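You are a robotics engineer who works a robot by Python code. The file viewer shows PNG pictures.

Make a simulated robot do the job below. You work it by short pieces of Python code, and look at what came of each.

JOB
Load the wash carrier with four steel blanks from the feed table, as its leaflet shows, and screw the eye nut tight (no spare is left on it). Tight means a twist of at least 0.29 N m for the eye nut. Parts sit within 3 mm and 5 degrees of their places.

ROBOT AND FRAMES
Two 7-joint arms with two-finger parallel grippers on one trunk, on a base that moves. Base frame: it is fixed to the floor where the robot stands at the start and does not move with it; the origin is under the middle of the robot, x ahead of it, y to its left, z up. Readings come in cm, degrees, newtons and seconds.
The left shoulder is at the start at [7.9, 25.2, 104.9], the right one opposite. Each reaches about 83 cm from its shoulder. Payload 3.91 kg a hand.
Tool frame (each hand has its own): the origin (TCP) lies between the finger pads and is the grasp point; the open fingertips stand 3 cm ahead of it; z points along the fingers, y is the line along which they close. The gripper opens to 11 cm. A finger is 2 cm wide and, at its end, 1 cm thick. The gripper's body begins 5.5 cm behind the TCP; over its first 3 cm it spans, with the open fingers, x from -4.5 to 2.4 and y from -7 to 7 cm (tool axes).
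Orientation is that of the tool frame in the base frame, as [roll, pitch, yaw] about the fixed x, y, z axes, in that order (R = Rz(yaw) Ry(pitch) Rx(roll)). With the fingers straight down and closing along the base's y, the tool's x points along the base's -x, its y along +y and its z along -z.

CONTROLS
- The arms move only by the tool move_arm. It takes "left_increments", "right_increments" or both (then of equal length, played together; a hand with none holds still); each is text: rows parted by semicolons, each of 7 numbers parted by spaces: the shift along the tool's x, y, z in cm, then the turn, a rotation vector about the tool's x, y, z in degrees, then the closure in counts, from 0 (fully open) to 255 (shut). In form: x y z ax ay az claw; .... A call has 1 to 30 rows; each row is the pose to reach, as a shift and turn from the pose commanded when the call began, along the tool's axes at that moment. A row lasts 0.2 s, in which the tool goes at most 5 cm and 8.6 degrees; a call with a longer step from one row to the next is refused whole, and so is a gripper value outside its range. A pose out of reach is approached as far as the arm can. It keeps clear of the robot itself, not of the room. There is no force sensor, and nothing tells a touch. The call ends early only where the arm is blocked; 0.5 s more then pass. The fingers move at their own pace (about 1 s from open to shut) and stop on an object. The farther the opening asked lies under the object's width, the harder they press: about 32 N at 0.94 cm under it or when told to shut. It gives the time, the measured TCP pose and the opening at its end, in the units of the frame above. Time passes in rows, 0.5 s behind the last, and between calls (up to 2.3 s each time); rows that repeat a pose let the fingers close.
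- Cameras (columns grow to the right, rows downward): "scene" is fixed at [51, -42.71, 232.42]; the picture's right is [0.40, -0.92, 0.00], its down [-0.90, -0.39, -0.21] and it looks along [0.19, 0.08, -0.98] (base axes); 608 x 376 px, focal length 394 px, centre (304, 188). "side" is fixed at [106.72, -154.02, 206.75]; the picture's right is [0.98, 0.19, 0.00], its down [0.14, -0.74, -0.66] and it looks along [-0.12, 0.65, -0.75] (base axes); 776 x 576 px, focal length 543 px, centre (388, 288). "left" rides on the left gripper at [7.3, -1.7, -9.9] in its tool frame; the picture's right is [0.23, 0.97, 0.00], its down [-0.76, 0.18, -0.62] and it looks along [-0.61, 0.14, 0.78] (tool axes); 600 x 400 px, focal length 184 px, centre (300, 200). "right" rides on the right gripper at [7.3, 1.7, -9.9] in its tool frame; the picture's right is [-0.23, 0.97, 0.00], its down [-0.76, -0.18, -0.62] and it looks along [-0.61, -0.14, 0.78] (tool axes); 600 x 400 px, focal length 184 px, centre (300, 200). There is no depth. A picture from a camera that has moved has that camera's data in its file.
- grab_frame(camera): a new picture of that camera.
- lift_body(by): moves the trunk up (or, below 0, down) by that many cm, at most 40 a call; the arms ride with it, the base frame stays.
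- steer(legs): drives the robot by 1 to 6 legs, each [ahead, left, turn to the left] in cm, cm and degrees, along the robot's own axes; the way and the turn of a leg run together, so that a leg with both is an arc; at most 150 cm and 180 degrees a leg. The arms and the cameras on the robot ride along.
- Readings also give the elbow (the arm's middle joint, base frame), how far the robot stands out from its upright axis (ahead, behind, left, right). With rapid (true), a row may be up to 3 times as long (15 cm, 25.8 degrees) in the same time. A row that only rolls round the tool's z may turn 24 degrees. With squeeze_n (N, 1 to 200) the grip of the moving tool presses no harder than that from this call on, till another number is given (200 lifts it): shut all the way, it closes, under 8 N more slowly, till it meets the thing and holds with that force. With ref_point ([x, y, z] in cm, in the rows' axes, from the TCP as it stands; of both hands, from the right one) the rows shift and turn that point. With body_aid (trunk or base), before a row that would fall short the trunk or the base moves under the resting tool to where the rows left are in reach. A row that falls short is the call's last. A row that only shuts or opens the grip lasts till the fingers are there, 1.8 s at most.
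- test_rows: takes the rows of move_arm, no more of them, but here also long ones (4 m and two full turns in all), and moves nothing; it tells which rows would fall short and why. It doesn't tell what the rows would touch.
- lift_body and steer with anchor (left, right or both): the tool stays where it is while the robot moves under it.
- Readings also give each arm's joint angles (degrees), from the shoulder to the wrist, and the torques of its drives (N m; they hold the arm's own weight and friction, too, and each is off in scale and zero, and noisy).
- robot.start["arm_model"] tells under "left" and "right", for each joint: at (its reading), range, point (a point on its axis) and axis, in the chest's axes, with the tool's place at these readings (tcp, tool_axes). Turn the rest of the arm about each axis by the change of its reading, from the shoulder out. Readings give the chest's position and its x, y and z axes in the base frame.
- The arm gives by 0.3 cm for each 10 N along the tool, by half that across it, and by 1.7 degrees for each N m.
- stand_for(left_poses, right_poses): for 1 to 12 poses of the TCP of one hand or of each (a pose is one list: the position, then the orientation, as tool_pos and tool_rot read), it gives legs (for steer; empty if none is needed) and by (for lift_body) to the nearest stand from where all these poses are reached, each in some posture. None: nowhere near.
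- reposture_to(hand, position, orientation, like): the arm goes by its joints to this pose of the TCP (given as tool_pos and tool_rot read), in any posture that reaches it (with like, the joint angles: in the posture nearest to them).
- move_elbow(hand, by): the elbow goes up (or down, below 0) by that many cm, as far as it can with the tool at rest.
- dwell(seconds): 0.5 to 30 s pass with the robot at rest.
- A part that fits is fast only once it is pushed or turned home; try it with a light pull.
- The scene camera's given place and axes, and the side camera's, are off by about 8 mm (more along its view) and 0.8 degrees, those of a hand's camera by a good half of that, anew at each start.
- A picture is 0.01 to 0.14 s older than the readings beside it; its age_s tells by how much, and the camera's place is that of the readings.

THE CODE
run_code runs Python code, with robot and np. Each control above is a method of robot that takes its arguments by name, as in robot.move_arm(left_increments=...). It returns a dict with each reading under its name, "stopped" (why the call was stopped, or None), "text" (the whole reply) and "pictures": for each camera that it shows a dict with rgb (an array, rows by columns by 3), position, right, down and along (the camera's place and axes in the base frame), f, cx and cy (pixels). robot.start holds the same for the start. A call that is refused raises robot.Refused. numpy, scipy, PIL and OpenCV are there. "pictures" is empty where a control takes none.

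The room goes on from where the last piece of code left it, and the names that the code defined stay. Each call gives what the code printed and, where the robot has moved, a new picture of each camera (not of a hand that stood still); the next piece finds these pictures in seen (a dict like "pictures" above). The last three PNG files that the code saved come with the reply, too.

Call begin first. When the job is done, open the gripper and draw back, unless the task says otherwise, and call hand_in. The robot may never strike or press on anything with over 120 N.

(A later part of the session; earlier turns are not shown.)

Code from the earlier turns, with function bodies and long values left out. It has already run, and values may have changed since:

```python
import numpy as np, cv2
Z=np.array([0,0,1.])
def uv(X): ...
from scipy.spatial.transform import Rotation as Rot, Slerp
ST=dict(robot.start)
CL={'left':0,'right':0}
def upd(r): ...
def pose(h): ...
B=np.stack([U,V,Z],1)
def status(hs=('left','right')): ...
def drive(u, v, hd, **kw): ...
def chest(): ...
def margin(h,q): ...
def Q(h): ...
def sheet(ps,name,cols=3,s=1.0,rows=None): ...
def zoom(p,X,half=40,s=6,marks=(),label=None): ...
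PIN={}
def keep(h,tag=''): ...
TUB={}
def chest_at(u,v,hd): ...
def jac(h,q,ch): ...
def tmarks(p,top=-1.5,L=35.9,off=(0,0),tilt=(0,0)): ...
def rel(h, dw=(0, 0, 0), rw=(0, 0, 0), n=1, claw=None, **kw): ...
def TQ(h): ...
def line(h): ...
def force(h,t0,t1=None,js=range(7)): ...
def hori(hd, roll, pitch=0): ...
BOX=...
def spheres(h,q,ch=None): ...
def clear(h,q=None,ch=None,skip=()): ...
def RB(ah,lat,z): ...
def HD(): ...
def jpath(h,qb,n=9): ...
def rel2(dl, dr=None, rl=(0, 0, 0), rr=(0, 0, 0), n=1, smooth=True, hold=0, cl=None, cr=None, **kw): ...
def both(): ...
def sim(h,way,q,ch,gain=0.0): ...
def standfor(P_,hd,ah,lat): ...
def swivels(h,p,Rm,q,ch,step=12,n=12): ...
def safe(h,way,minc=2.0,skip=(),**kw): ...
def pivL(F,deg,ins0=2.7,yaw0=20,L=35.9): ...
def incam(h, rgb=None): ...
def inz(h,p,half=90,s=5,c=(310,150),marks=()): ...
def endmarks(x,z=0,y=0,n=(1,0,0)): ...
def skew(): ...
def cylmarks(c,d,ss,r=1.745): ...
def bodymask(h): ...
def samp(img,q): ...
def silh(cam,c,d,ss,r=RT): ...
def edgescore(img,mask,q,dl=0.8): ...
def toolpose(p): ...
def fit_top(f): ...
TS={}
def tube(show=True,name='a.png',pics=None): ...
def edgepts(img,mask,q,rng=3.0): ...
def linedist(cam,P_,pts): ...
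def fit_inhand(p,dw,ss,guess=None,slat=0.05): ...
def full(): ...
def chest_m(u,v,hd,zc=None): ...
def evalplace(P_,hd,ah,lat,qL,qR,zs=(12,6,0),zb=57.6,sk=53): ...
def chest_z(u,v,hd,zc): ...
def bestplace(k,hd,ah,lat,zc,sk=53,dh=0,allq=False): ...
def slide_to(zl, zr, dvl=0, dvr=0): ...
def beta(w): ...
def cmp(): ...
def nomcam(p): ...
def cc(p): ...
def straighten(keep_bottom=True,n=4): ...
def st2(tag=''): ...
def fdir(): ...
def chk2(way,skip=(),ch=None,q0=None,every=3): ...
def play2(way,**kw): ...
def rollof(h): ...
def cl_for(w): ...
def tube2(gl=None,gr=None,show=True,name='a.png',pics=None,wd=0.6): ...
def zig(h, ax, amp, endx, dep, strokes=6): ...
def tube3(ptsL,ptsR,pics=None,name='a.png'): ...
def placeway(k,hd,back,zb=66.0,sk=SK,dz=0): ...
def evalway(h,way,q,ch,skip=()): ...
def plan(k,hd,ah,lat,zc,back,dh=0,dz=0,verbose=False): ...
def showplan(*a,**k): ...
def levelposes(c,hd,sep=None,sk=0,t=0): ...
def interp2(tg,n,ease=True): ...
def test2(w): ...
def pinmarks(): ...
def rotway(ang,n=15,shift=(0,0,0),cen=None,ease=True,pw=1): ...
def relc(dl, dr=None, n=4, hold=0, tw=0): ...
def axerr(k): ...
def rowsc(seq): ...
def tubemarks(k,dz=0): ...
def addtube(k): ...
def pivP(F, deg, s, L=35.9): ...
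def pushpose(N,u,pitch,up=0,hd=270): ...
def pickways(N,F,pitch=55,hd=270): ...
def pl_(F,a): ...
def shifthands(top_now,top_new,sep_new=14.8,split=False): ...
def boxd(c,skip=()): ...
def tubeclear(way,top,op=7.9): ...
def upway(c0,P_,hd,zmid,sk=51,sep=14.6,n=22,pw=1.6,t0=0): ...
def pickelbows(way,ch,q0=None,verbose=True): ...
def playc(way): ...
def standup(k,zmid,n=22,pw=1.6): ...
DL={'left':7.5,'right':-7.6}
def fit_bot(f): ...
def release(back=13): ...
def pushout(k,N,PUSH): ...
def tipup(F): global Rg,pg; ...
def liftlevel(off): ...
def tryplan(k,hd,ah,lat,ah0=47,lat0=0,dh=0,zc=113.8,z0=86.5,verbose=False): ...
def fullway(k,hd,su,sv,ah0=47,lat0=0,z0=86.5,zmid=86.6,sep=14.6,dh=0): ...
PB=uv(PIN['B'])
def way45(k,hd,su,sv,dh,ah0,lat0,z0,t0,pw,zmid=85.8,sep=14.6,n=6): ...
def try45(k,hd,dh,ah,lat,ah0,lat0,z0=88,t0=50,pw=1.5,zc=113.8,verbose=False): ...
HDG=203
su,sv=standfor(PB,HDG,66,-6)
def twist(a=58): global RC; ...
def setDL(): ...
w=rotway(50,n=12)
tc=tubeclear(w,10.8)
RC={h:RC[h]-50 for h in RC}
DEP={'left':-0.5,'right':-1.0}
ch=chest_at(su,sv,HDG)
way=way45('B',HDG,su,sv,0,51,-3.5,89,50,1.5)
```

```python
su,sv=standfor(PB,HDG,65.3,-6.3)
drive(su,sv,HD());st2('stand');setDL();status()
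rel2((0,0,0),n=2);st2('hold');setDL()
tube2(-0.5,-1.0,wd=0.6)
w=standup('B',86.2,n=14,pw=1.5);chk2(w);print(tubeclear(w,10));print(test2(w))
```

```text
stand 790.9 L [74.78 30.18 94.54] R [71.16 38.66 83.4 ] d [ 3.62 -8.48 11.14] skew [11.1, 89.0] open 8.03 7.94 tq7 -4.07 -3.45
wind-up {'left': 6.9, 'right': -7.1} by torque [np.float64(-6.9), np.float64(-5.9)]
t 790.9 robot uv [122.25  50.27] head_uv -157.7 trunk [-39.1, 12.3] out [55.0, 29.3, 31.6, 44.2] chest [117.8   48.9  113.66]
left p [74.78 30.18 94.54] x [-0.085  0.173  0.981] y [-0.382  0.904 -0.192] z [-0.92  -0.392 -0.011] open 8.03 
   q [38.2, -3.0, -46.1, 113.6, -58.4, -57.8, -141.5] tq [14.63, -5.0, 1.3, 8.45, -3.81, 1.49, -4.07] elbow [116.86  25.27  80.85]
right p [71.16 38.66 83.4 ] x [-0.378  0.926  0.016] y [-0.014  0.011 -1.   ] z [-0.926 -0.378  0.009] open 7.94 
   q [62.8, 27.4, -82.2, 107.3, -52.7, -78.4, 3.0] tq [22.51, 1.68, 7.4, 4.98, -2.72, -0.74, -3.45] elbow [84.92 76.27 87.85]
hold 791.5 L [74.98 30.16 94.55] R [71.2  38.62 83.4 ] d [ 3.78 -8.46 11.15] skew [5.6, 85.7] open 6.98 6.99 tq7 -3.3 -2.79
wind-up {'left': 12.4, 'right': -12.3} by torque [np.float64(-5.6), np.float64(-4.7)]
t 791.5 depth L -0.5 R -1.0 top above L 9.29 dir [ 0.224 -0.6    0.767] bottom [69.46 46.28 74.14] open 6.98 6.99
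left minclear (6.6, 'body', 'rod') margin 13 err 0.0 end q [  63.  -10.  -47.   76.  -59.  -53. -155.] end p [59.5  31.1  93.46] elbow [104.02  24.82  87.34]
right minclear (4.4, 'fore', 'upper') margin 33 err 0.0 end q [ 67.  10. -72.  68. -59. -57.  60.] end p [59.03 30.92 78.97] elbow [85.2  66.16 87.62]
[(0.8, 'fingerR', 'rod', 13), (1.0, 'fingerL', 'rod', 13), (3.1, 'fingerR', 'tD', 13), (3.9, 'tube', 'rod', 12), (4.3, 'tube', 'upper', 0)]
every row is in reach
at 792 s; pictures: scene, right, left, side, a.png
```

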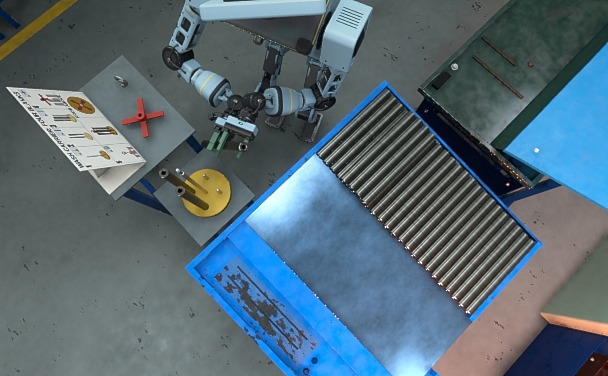

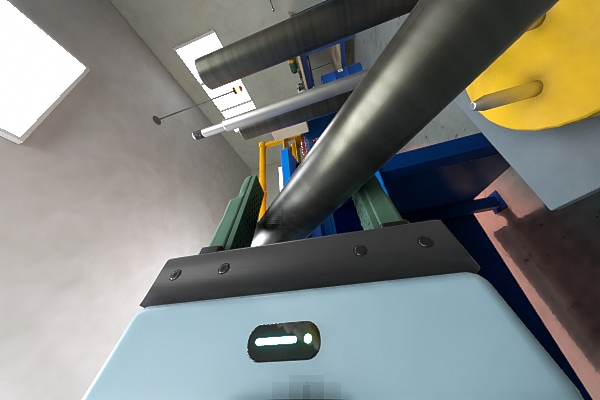

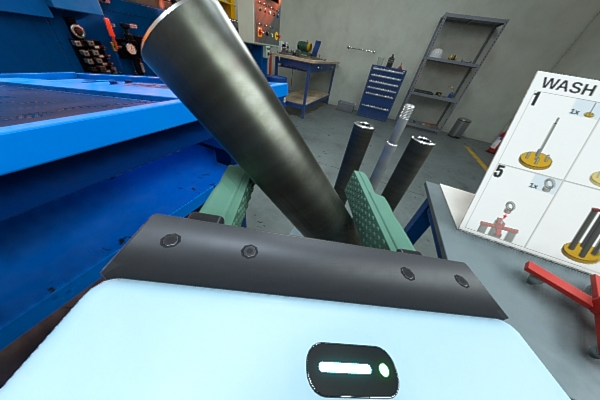

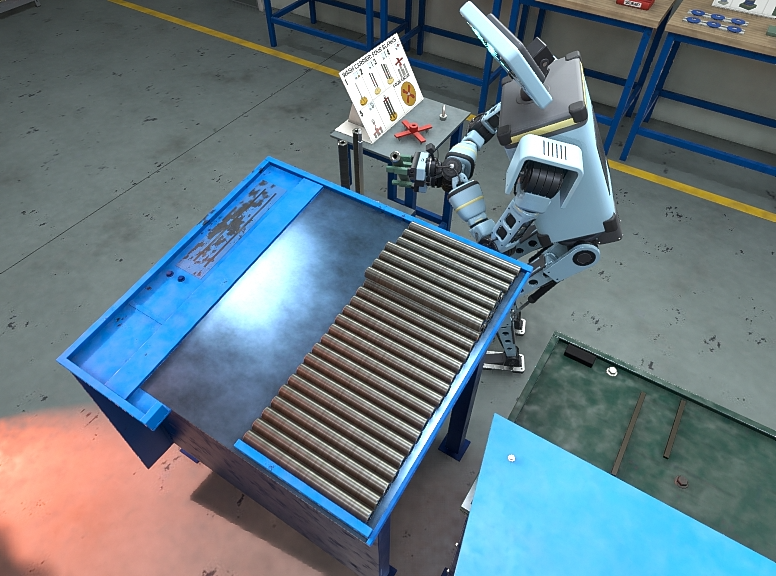

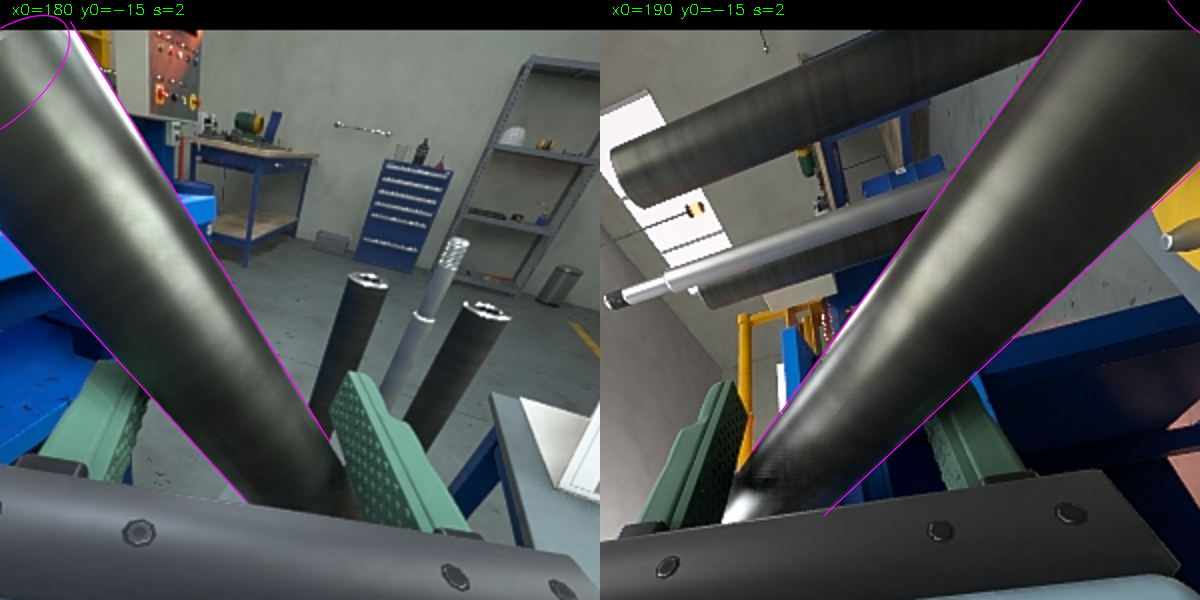

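```python
f_=B.T@fdir()
rel2((0,0,0),rl=f_*7.2,rr=-f_*7.3,n=5);st2('retwist');setDL()
tube2(-0.5,-1.0,wd=0.5,show=False)
def standup(k,zmid,n=22,pw=1.6,off=(0,0,0)):
    P={h:pose(h) for h in('left','right')};A={h:P[h][0]+P[h][1][:,2]*DEP[h] for h in P}
    c=(A['left']+A['right'])/2;d=A['left']-A['right'];d/=np.linalg.norm(d)
    ax=np.cross(d,Z);ang=np.arctan2(np.linalg.norm(ax),d@Z);ax/=np.linalg.norm(ax)
    c1=PIN[k]+B@np.array(off,float);c1[2]=zmid
    ts=np.arange(1,n+1)/n;ts=0.7*(ts*ts*(3-2*ts))+0.3*ts;out={h:[] for h in P}
    for t in ts:
        Rr=Rot.from_rotvec(ax*ang*t).as_matrix()
        for h in P: out[h].append((c+(c1-c)*t**pw+Rr@(P[h][0]-c),Rr@P[h][1]))
    return out
sep=np.linalg.norm(pose('left')[0]-pose('right')[0]);zm=67.8+(35.9-TS['top'])-sep/2;print(zm)
l_=np.array([-f_[1],f_[0],0])
w=standup('B',zm,n=16,pw=1.5,off=0.4*l_);chk2(w);tc=tubeclear(w,TS['top']);print(tc)
assert tc[0][0]>1.0 and 6.5<DL['left']<8.5 and -8.5<DL['right']<-6.3 and TS['top']>8
playc(w);st2('up')
for h in w: print(h,'err',(uv(pose(h)[0])-uv(w[h][-1][0])).round(2),(B.T@Rot.from_matrix(pose(h)[1]@w[h][-1][1].T).as_rotvec(degrees=True)).round(1))
TS['d']=Z.copy();tube();el,er=axerr('B');print('err L',el.round(2),'R',er.round(2),PB);status()
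```

```text
retwist 793.1 L [74.71 30.2  94.66] R [71.17 38.62 83.45] d [ 3.54 -8.42 11.21] skew [11.0, 88.5] open 7.91 8.08 tq7 -4.21 -3.53
wind-up {'left': 7.0, 'right': -6.7} by torque [np.float64(-7.2), np.float64(-6.0)]
t 793.1 depth L -0.6 R -0.9 top above L 8.75 dir [ 0.219 -0.597  0.772] bottom [69.39 46.58 73.62] open 7.91 8.08
87.7178132629197
left minclear (6.8, 'body', 'rod') margin 10 err 0.0 end q [  64.   -9.  -48.   78.  -56.  -54. -162.] end p [59.66 30.73 94.97] elbow [103.75  23.96  87.6 ]
right minclear (4.8, 'cam', 'upper') margin 33 err 0.0 end q [ 68.  10. -72.  70. -58. -59.  52.] end p [59.18 30.56 80.51] elbow [84.85 66.08 87.96]
[(1.5, 'fingerL', 'rod', 15), (1.6, 'fingerR', 'rod', 13), (3.1, 'fingerR', 'tD', 15), (3.5, 'tube', 'upper', 0), (3.6, 'fingerL', 'tD', 15)]
up 797.1 L [59.88 30.45 94.92] R [59.33 30.89 80.58] d [ 0.55 -0.44 14.34] skew [50.1, 54.6] open 8.19 8.37 tq7 -4.26 -3.93
left err [ 0.22 -0.28 -0.05] [-0.1  0.2  0.3]
right err [0.15 0.33 0.07] [2.5 0.5 0. ]
t 797.1 inhand L [-0.   -0.53 -0.02 -0.01  0.  ] R [ 0.01 -0.97 -0.01 -0.02 -0.01] top above L 8.13 tilt deg (u,v) [ 0.4 -2.4] bottom [60.15 31.8  67.16] open 8.19 8.37
err L [-0.41  0.63  0.  ] R [-0.27  0.06  0.  ] [59.96 31.29 63.62]
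t 797.1 robot uv [122.21  50.25] head_uv -157.7 trunk [-39.1, 12.3] out [69.1, 29.3, 31.2, 36.7] chest [117.77  48.9  113.65]
left p [59.88 30.45 94.92] x [-0.284  0.713  0.641] y [-0.269  0.583 -0.767] z [-0.92  -0.39   0.027] open 8.19 
   q [67.5, -5.8, -54.4, 78.1, -52.6, -58.9, -157.4] tq [23.63, -6.62, 2.36, 8.45, -3.98, 1.25, -4.26] elbow [103.07  21.52  88.67]
right p [59.33 30.89 80.58] x [-0.311  0.755 -0.578] y [ 0.186 -0.548 -0.816] z [-0.932 -0.361  0.03 ] open 8.37 
   q [67.6, 11.4, -71.5, 71.5, -56.6, -58.5, 48.7] tq [28.83, -1.85, 4.63, 6.72, -3.59, -0.14, -3.93] elbow [84.67 66.39 88.03]
at 797 s; pictures: scene, right, left, side, a.png
```

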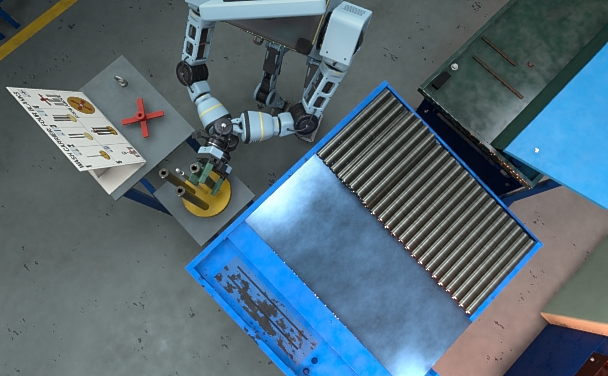

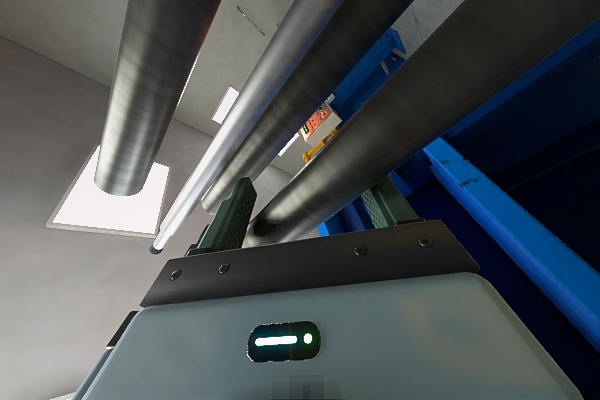

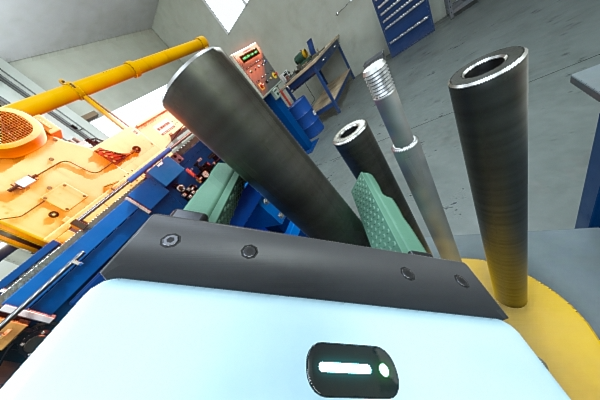

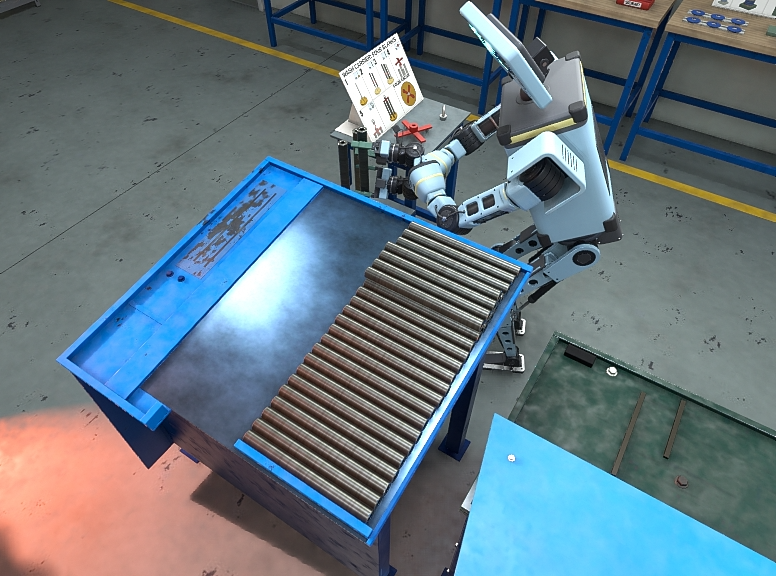

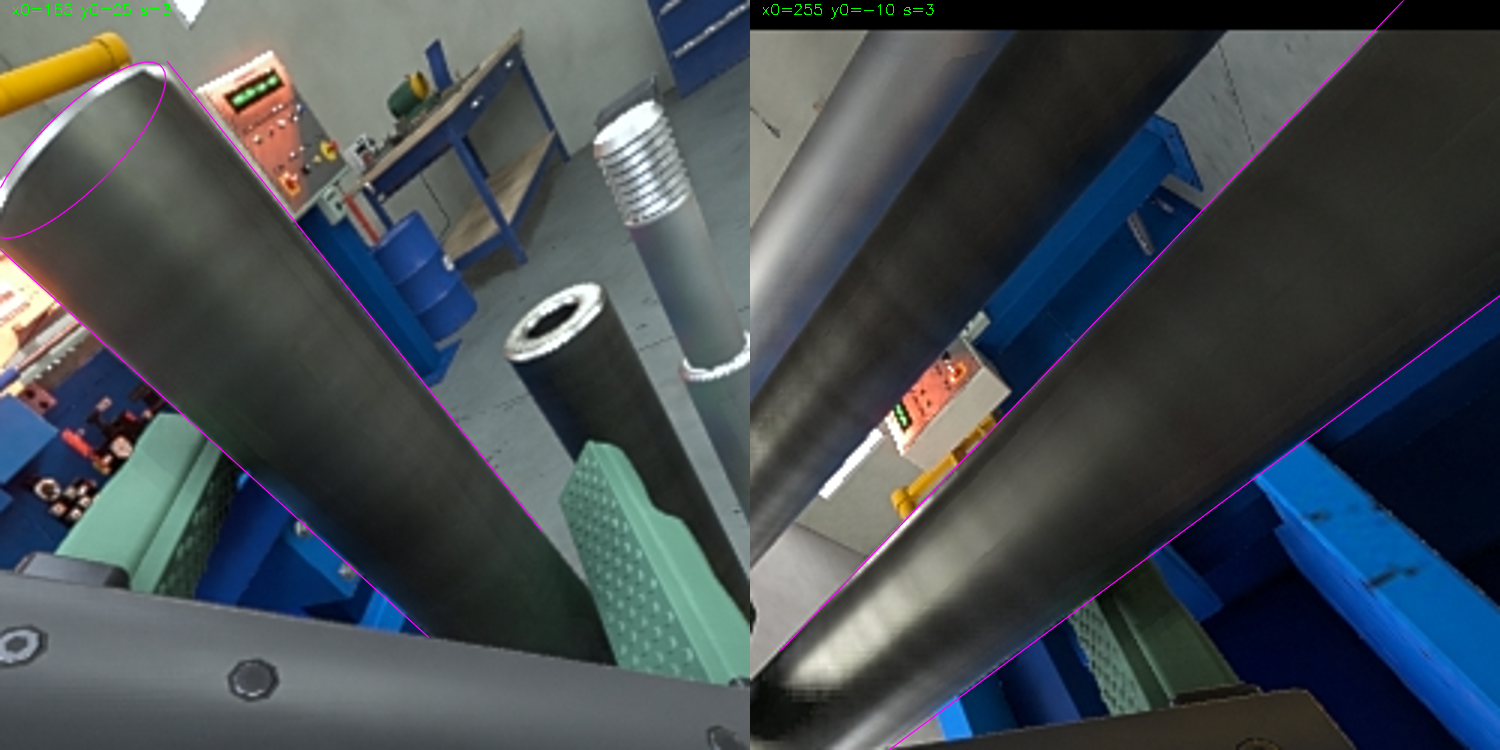

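```python
def relc(dl,dr=None,n=4,hold=0,tw=0,ro=0):
    dr=dl if dr is None else dr;ts=np.arange(1,n+1)/n
    if n>3: ts=0.6*(ts*ts*(3-2*ts))+0.4*ts
    ts=list(ts)+[1.0]*hold;txt={}
    for h,dw,sg in(('left',dl,1),('right',dr,-1)):
        R0=pose(h)[1]@Rot.from_euler('z',DL[h],degrees=True).as_matrix();d=R0.T@B@np.array(dw,float)
        txt[h+'_increments']='; '.join('%.3f %.3f %.3f 0 0 %.3f %d'%(*(d*t),(sg*tw+ro)*t,CL[h]) for t in ts)
    return upd(robot.move_arm(**txt))
DL={'left':7.3,'right':-7.3}
relc(el+[0,0,-2.1],er+[0,0,-2.1],n=8,ro=2.0);st2('low')
tube();el,er=axerr('B');print('err L',el.round(2),'R',er.round(2),PB,clear('left'),clear('right'),Q('left'))
```

```text
low 799.1 L [59.41 31.23 92.64] R [58.85 30.57 78.24] d [ 0.56  0.66 14.4 ] skew [52.4, 51.5] open 8.01 8.37 tq7 -4.11 -3.8
t 799.1 inhand L [ 0.01 -0.41 -0.01 -0.02 -0.01] R [ 0.01 -1.    0.   -0.02 -0.01] top above L 7.35 tilt deg (u,v) [0.01 1.27] bottom [59.86 30.67 64.09] open 8.01 8.37
err L [ 0.18 -0.09  0.  ] R [0.17 0.37 0.  ] [59.96 31.29 63.62] [(5.8, 'upper', 'feed'), (6.5, 'body', 'rod')] [(4.4, 'fore', 'upper'), (6.3, 'body', 'rod')] [  67.4   -6.7  -56.1   74.   -54.9  -58.4 -155.4]
at 799 s; pictures: scene, right, left, side, a.png
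```

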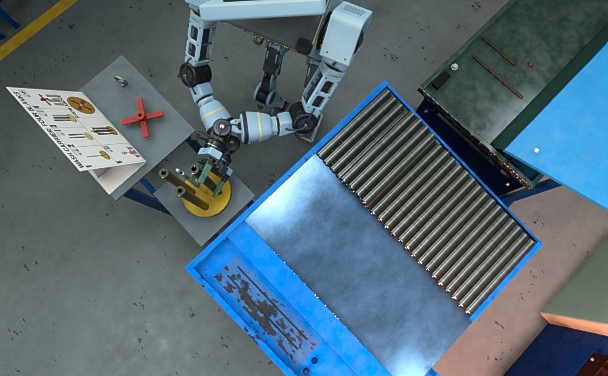

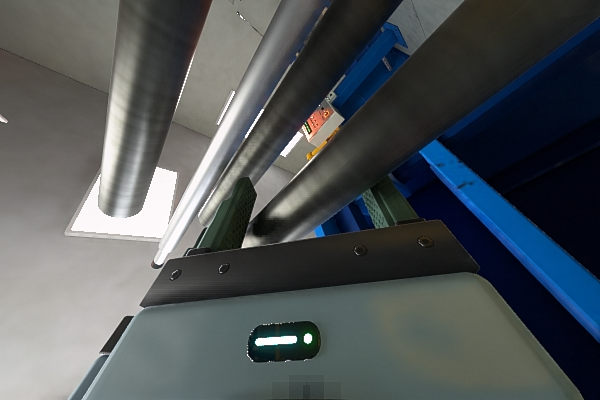

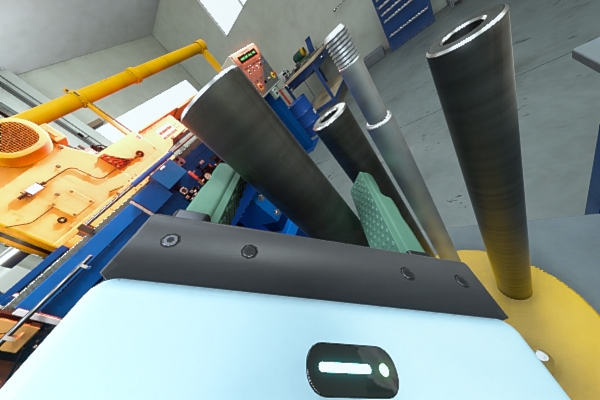

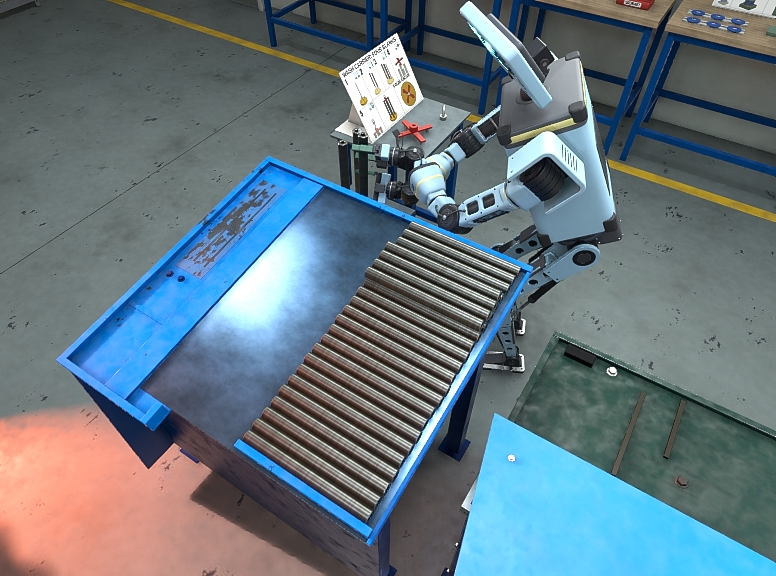

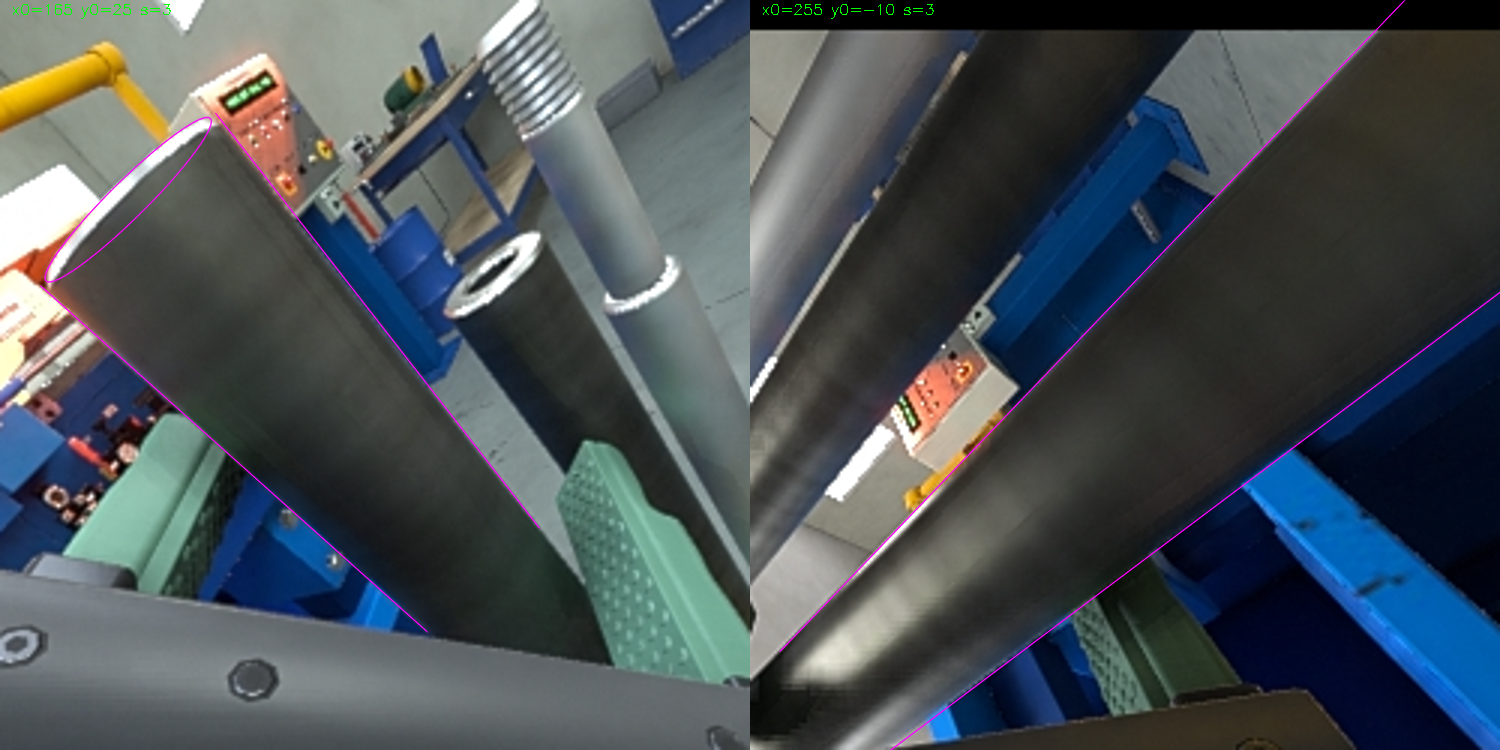

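```python
relc([0.15,-0.06,0.6],[0.15,0.3,0.6],n=5,ro=-0.7);st2('fix')
tube();el,er=axerr('B');print('err L',el.round(2),'R',er.round(2),PB)
```

```text
fix 800.4 L [59.53 31.08 93.41] R [59.31 30.85 78.97] d [ 0.22  0.23 14.44] skew [51.7, 52.2] open 8.05 8.35 tq7 -4.14 -3.86
t 800.4 inhand L [ 0.01 -0.48 -0.01 -0.02 -0.01] R [ 0.01 -0.99  0.   -0.03 -0.01] top above L 7.13 tilt deg (u,v) [-1.    0.03] bottom [60.47 31.23 64.61] open 8.05 8.35
err L [-0.01  0.03  0.  ] R [-0.27  0.09  0.  ] [59.96 31.29 63.62]
at 800 s; pictures: scene, right, left, side, a.png
```

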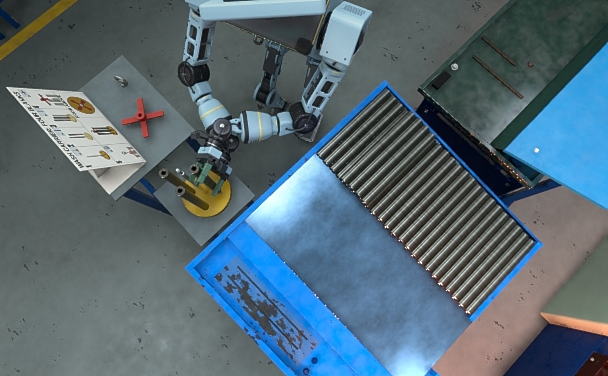

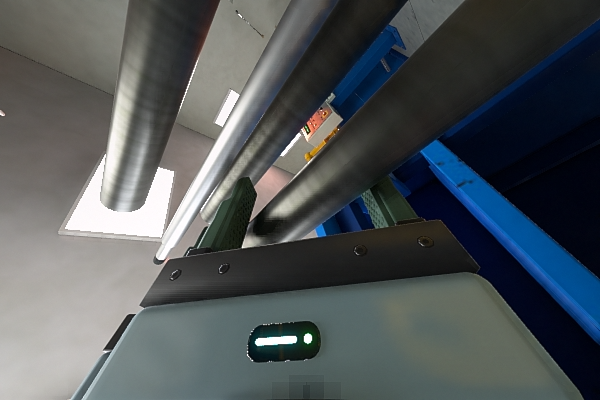

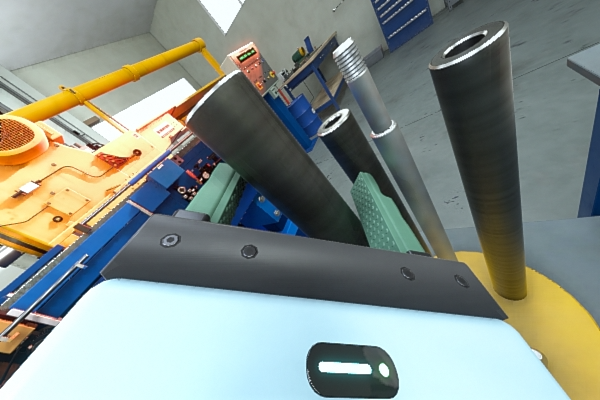

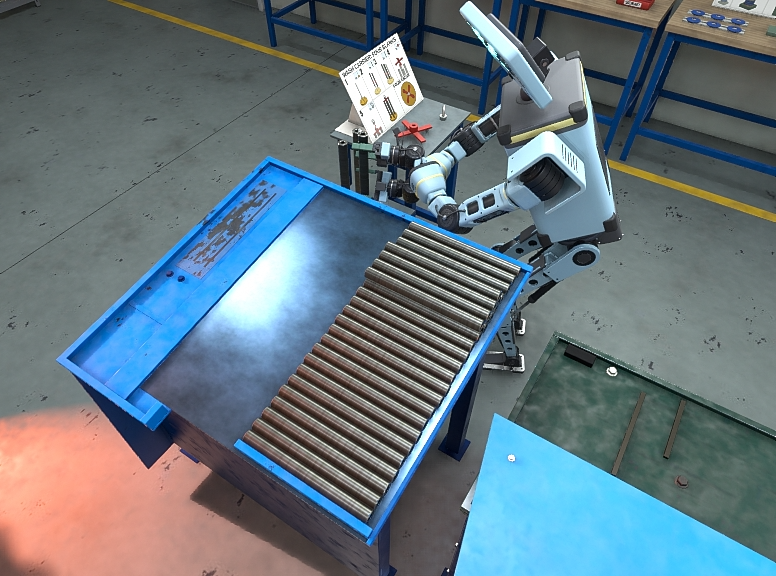

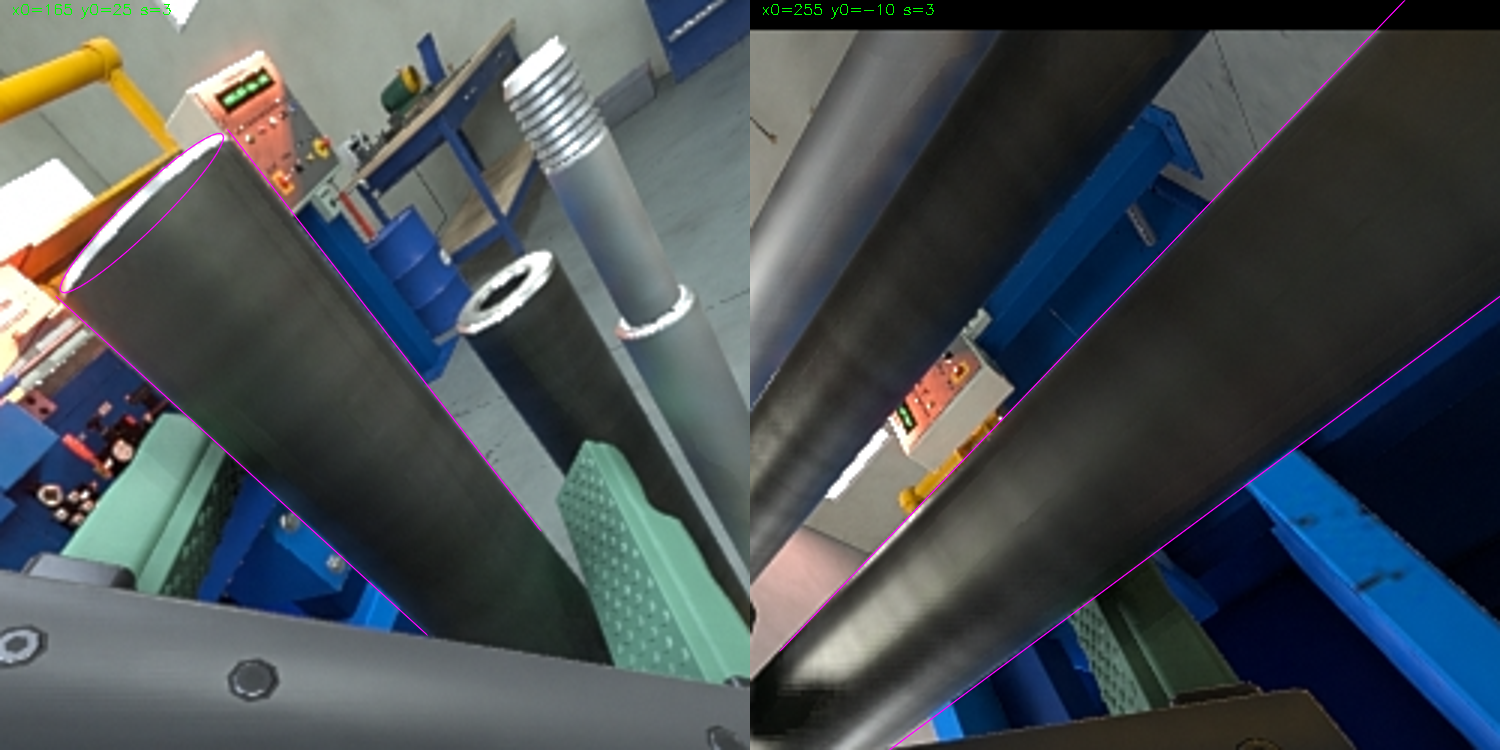

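```python
top0=TS['top']
rowsc([(np.array([0,0,z]),np.array([-0.05,0.06,z]),0) for z in(-0.2,-0.45,-0.7,-1.0,-1.4,-1.9,-2.5,-3.0,-3.4,-3.6)]);st2('in')
tube(show=False);el,er=axerr('B');zb=TS['bot'][2];print('err L',el.round(2),'R',er.round(2),'z',zb)
if zb<61.8:
    dz=-(zb-57.85)-0.6
    relc(el*0.7+[0,0,dz],er*0.7+[0,0,dz],n=10);st2('seat')
tube();el,er=axerr('B');print('err L',el.round(2),'R',er.round(2));print(clear('left'),clear('right'))
```

```text
in 802.9 L [59.54 31.17 89.87] R [59.22 30.85 75.38] d [ 0.32  0.32 14.49] skew [51.9, 50.6] open 8.05 7.96 tq7 -4.13 -3.58
t 802.9 inhand L [ 0.01 -0.43 -0.01 -0.01 -0.01] R [ 0.01 -0.95  0.   -0.01 -0.01] top above L 5.33 tilt deg (u,v) [-0.86  0.23] bottom [60.36 31.18 59.28] open 8.05 7.96
err L [ 0.02 -0.04  0.  ] R [-0.15  0.11  0.  ] z 59.28302618279872
seat 805.2 L [59.6  31.12 88.46] R [59.17 31.09 74.19] d [ 0.43  0.03 14.27] skew [52.7, 50.7] open 8.29 8.03 tq7 -4.59 -3.49
t 805.2 inhand L [ 0.01 -0.45 -0.02 -0.01 -0.01] R [ 0.02 -0.97 -0.01 -0.01 -0.02] top above L 5.23 tilt deg (u,v) [-0.58 -0.6 ] bottom [60.29 31.59 57.78] open 8.29 8.03
err L [-0.06  0.    0.  ] R [-0.12 -0.13  0.  ]
[(6.1, 'upper', 'feed'), (6.7, 'body', 'rod')] [(4.8, 'fore', 'upper'), (6.7, 'body', 'rod')]
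at 805 s; pictures: scene, right, left, side, a.png
```

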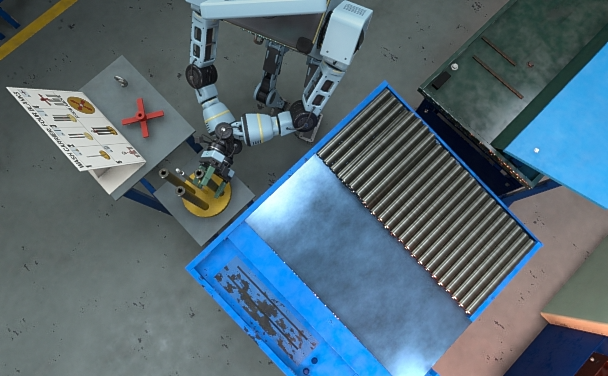

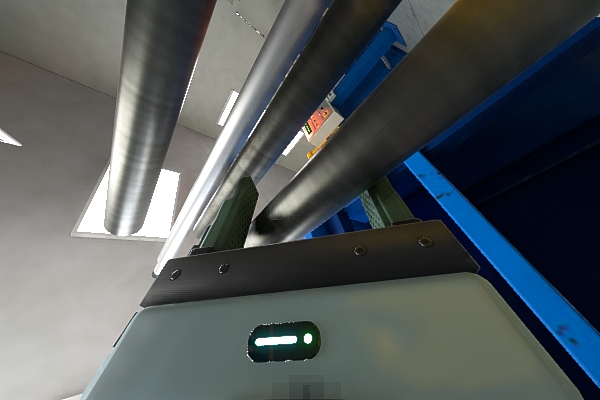

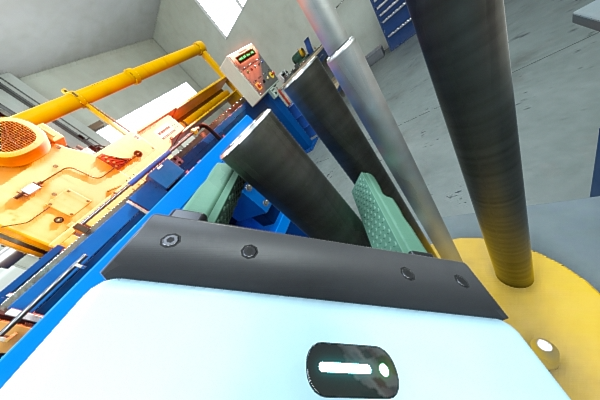

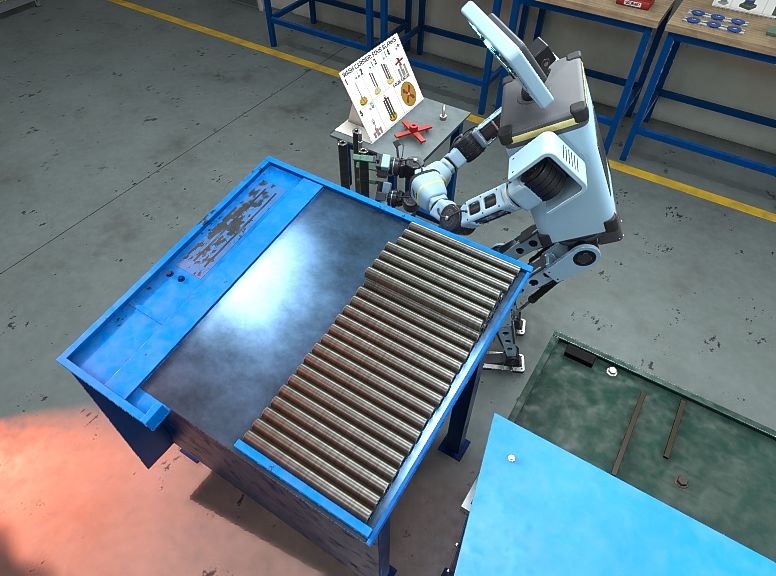

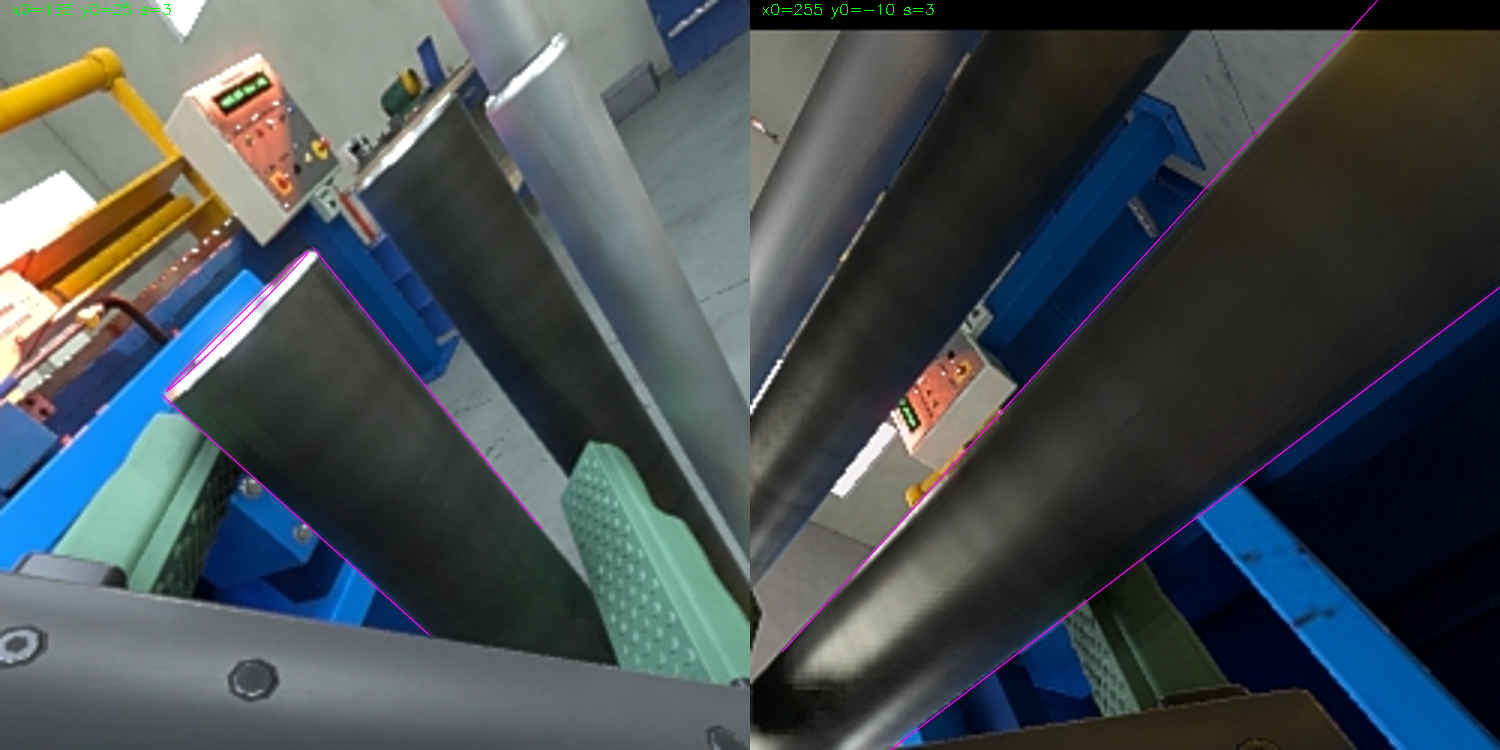

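```python
def release2(hd,back=9,op=5.0,to=15):
    f_=B.T@fdir();way={}
    for h,ro in(('left',-to),('right',180+to)):
        p,Rm=pose(h);Rn=Rot.from_rotvec(fdir()*np.radians((rollof(h)-ro+180)%360-180)).as_matrix()@Rm
        way[h]=[(p-Z*0.5,Rn),(p-Z*0.5-B@f_*back/2,Rn),(p-Z*0.5-B@f_*back,Rn)]
        qs=sim(h,way[h],Q(h),chest());cs=[clear(h,q)[0] for q,e in qs];print(h,cs,[round(margin(h,q)) for q,e in qs]);assert min(cs)[0]>2.5
    al=-rollof('left')+1.7*abs(TQ('left')[6])-to;ar=(rollof('right')%360-180)+1.7*abs(TQ('right')[6])+0.7-to
    rel2((0,0,0.6),rl=-f_*al,rr=f_*ar,n=12,cl=cl_for(op),cr=cl_for(op));st2('free')
    rel2(-f_*back,n=8);st2('back')
release2(HDG);addtube('B');status()
a,b=keep('left'),keep('right')
sheet([zoom(a,PIN['B']+Z*26,110,3,marks=tubemarks('B')+tubemarks('C')+tubemarks('D'))],'a.png',cols=1)
```

```text
left [(6.4, 'body', 'rod'), (7.9, 'upper', 'feed'), (8.0, 'upper', 'feed')] [13, 15, 17]
right [(5.3, 'fore', 'upper'), (7.4, 'fore', 'upper'), (8.0, 'body', 'upper')] [27, 32, 35]
free 808.8 L [59.4  31.22 88.35] R [58.99 30.85 73.99] d [ 0.41  0.37 14.36] skew [13.3, 15.6] open 4.99 4.98 tq7 0.01 -0.08
back 810.8 L [67.81 34.6  88.39] R [67.34 34.23 73.95] d [ 0.47  0.37 14.44] skew [13.3, 15.5] open 4.99 4.98 tq7 0.01 0.0
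t 810.8 robot uv [122.21  50.25] head_uv -157.7 trunk [-39.1, 12.3] out [60.3, 29.5, 31.3, 37.0] chest [117.92  48.84 113.57]
left p [67.81 34.6  88.39] x [-0.081  0.215  0.973] y [-0.4    0.887 -0.23 ] z [-0.913 -0.408  0.014] open 4.99 
   q [51.1, -6.2, -55.9, 86.5, -66.5, -61.3, -119.2] tq [12.91, -7.67, 1.92, 7.24, -0.7, 0.25, 0.01] elbow [110.25  24.77  83.26]
right p [67.34 34.23 73.95] x [-0.103  0.247 -0.964] y [ 0.317 -0.91  -0.267] z [-0.943 -0.333  0.016] open 4.98 
   q [54.8, 12.3, -71.3, 75.9, -67.3, -64.8, 90.6] tq [16.89, -2.94, 4.13, 6.55, -0.75, -0.46, 0.0] elbow [90.16 69.31 83.47]
at 811 s; pictures: scene, right, left, side, a.png
```

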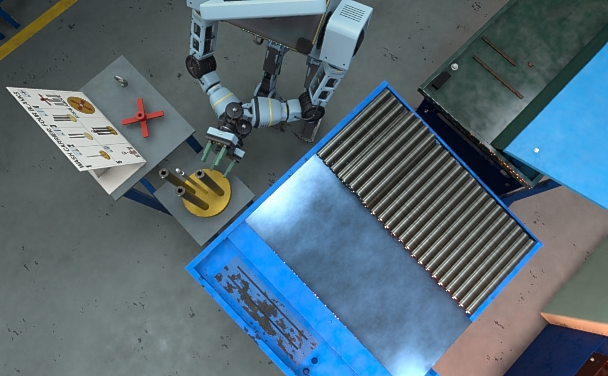

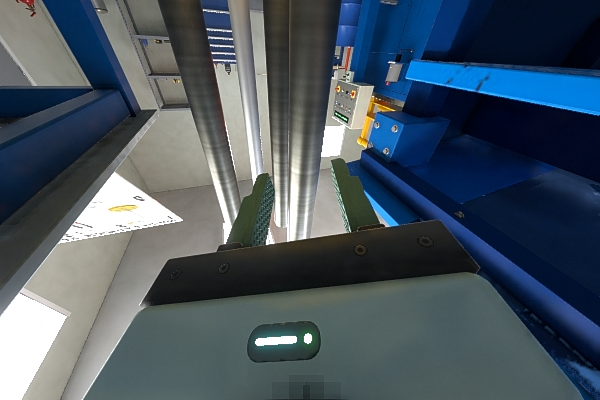

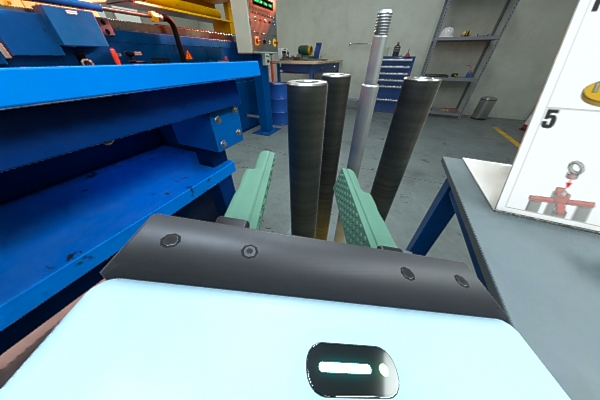

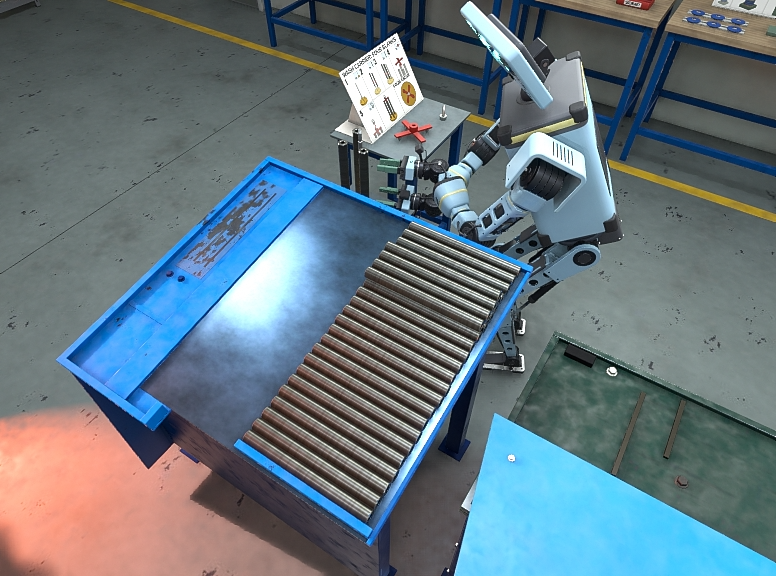

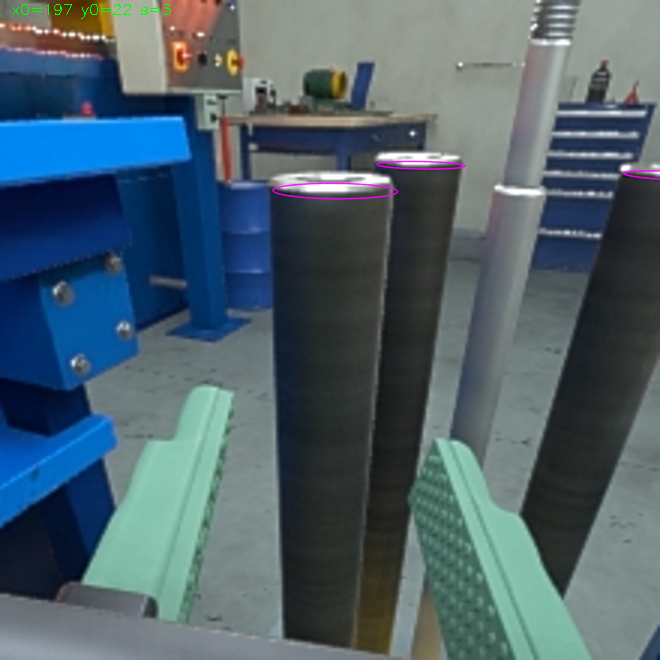

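```python
upd(robot.steer(legs=[[-34.0,0.0,0.0]]))
DEP={'left':0.0,'right':0.0}
w=interp2(levelposes(uv(RB(56,0,116)),HD(),sep=24),24);chk2(w);play2(w)
upd(robot.move_elbow(hand='left',by=2))
drive(135,82,270);drive(117,82,270);status()
BOX['row2']=([94.4,-19,90],[131.2,-4.7,97.6])
N3=uv(TUB['3']['near']);F3=uv(TUB['3']['far']);print(N3,F3)
way=pickways(N3,np.array([144.1,-6.5,95.5]),48,285);ch=chest_at(118,58.3,270)
for h in way:
    c,i,mg,e,qs=evalway(h,way[h],Q(h),ch);print(h,c,i,[round(margin(h,q)) for q in qs],round(e,2),[clear(h,q,ch)[0] for q in qs])
```

```text
left minclear (21.6, 'upper', 'feed') margin 1 err 0.0 end q [ 58. -22. -15. 128. -26. -71. -92.] end p [106.07  31.25 116.  ] elbow [135.31  43.03  87.79]
right minclear (31.0, 'body', 'upper') margin 15 err 0.0 end q [ 97.  32. -61. 129.  -4. -92. -24.] end p [ 96.97  53.45 116.  ] elbow [105.75  87.52 103.59]
t 828.4 robot uv [117.17  82.07] head_uv -90.1 trunk [-39.0, 12.4] out [59.2, 29.4, 32.7, 47.9] chest [117.1   77.23 113.58]
left p [128.69  25.77 116.03] x [ 1.    -0.003  0.003] y [-0.003  0.     1.   ] z [-0.003 -1.     0.   ] open 4.99 
   q [68.7, 3.1, -29.5, 127.9, -19.8, -82.5, -64.9] tq [15.68, -2.4, 3.25, 3.89, -0.29, 0.82, -0.01] elbow [142.39  51.83  89.48]
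right p [104.72  26.   115.8 ] x [-1.     0.003  0.002] y [-0.002  0.002 -1.   ] z [-0.003 -1.    -0.002] open 4.98 
   q [97.4, 31.8, -61.8, 128.7, -4.1, -91.9, -24.0] tq [20.67, 0.04, 7.41, 0.53, -0.71, 0.66, -0.12] elbow [ 76.51  47.17 103.73]
[94.45 -6.49 95.95] [130.57  -6.52  95.36]
left (4.1, 'body', 'green') 2 [17, 27, 40, 35, 31, 29, 31] 0.0 [(13.5, 'body', 'feed'), (6.6, 'body', 'green'), (4.1, 'body', 'green'), (5.2, 'body', 'feed'), (5.9, 'body', 'feed'), (8.5, 'body', 'feed'), (9.0, 'fore', 'feed')]
right (0.3, 'cam', 'row1b') 7 [33, 39, 38, 34, 26, 19, 24, 32] 0.0 [(9.8, 'upper', 'tB'), (3.4, 'body', 'row1b'), (2.5, 'body', 'row1b'), (2.5, 'body', 'row1b'), (11.9, 'upper', 'feed'), (6.0, 'upper', 'feed'), (2.2, 'body', 'row1b'), (0.3, 'cam', 'row1b')]
at 828 s; pictures: scene, right, left, side
```

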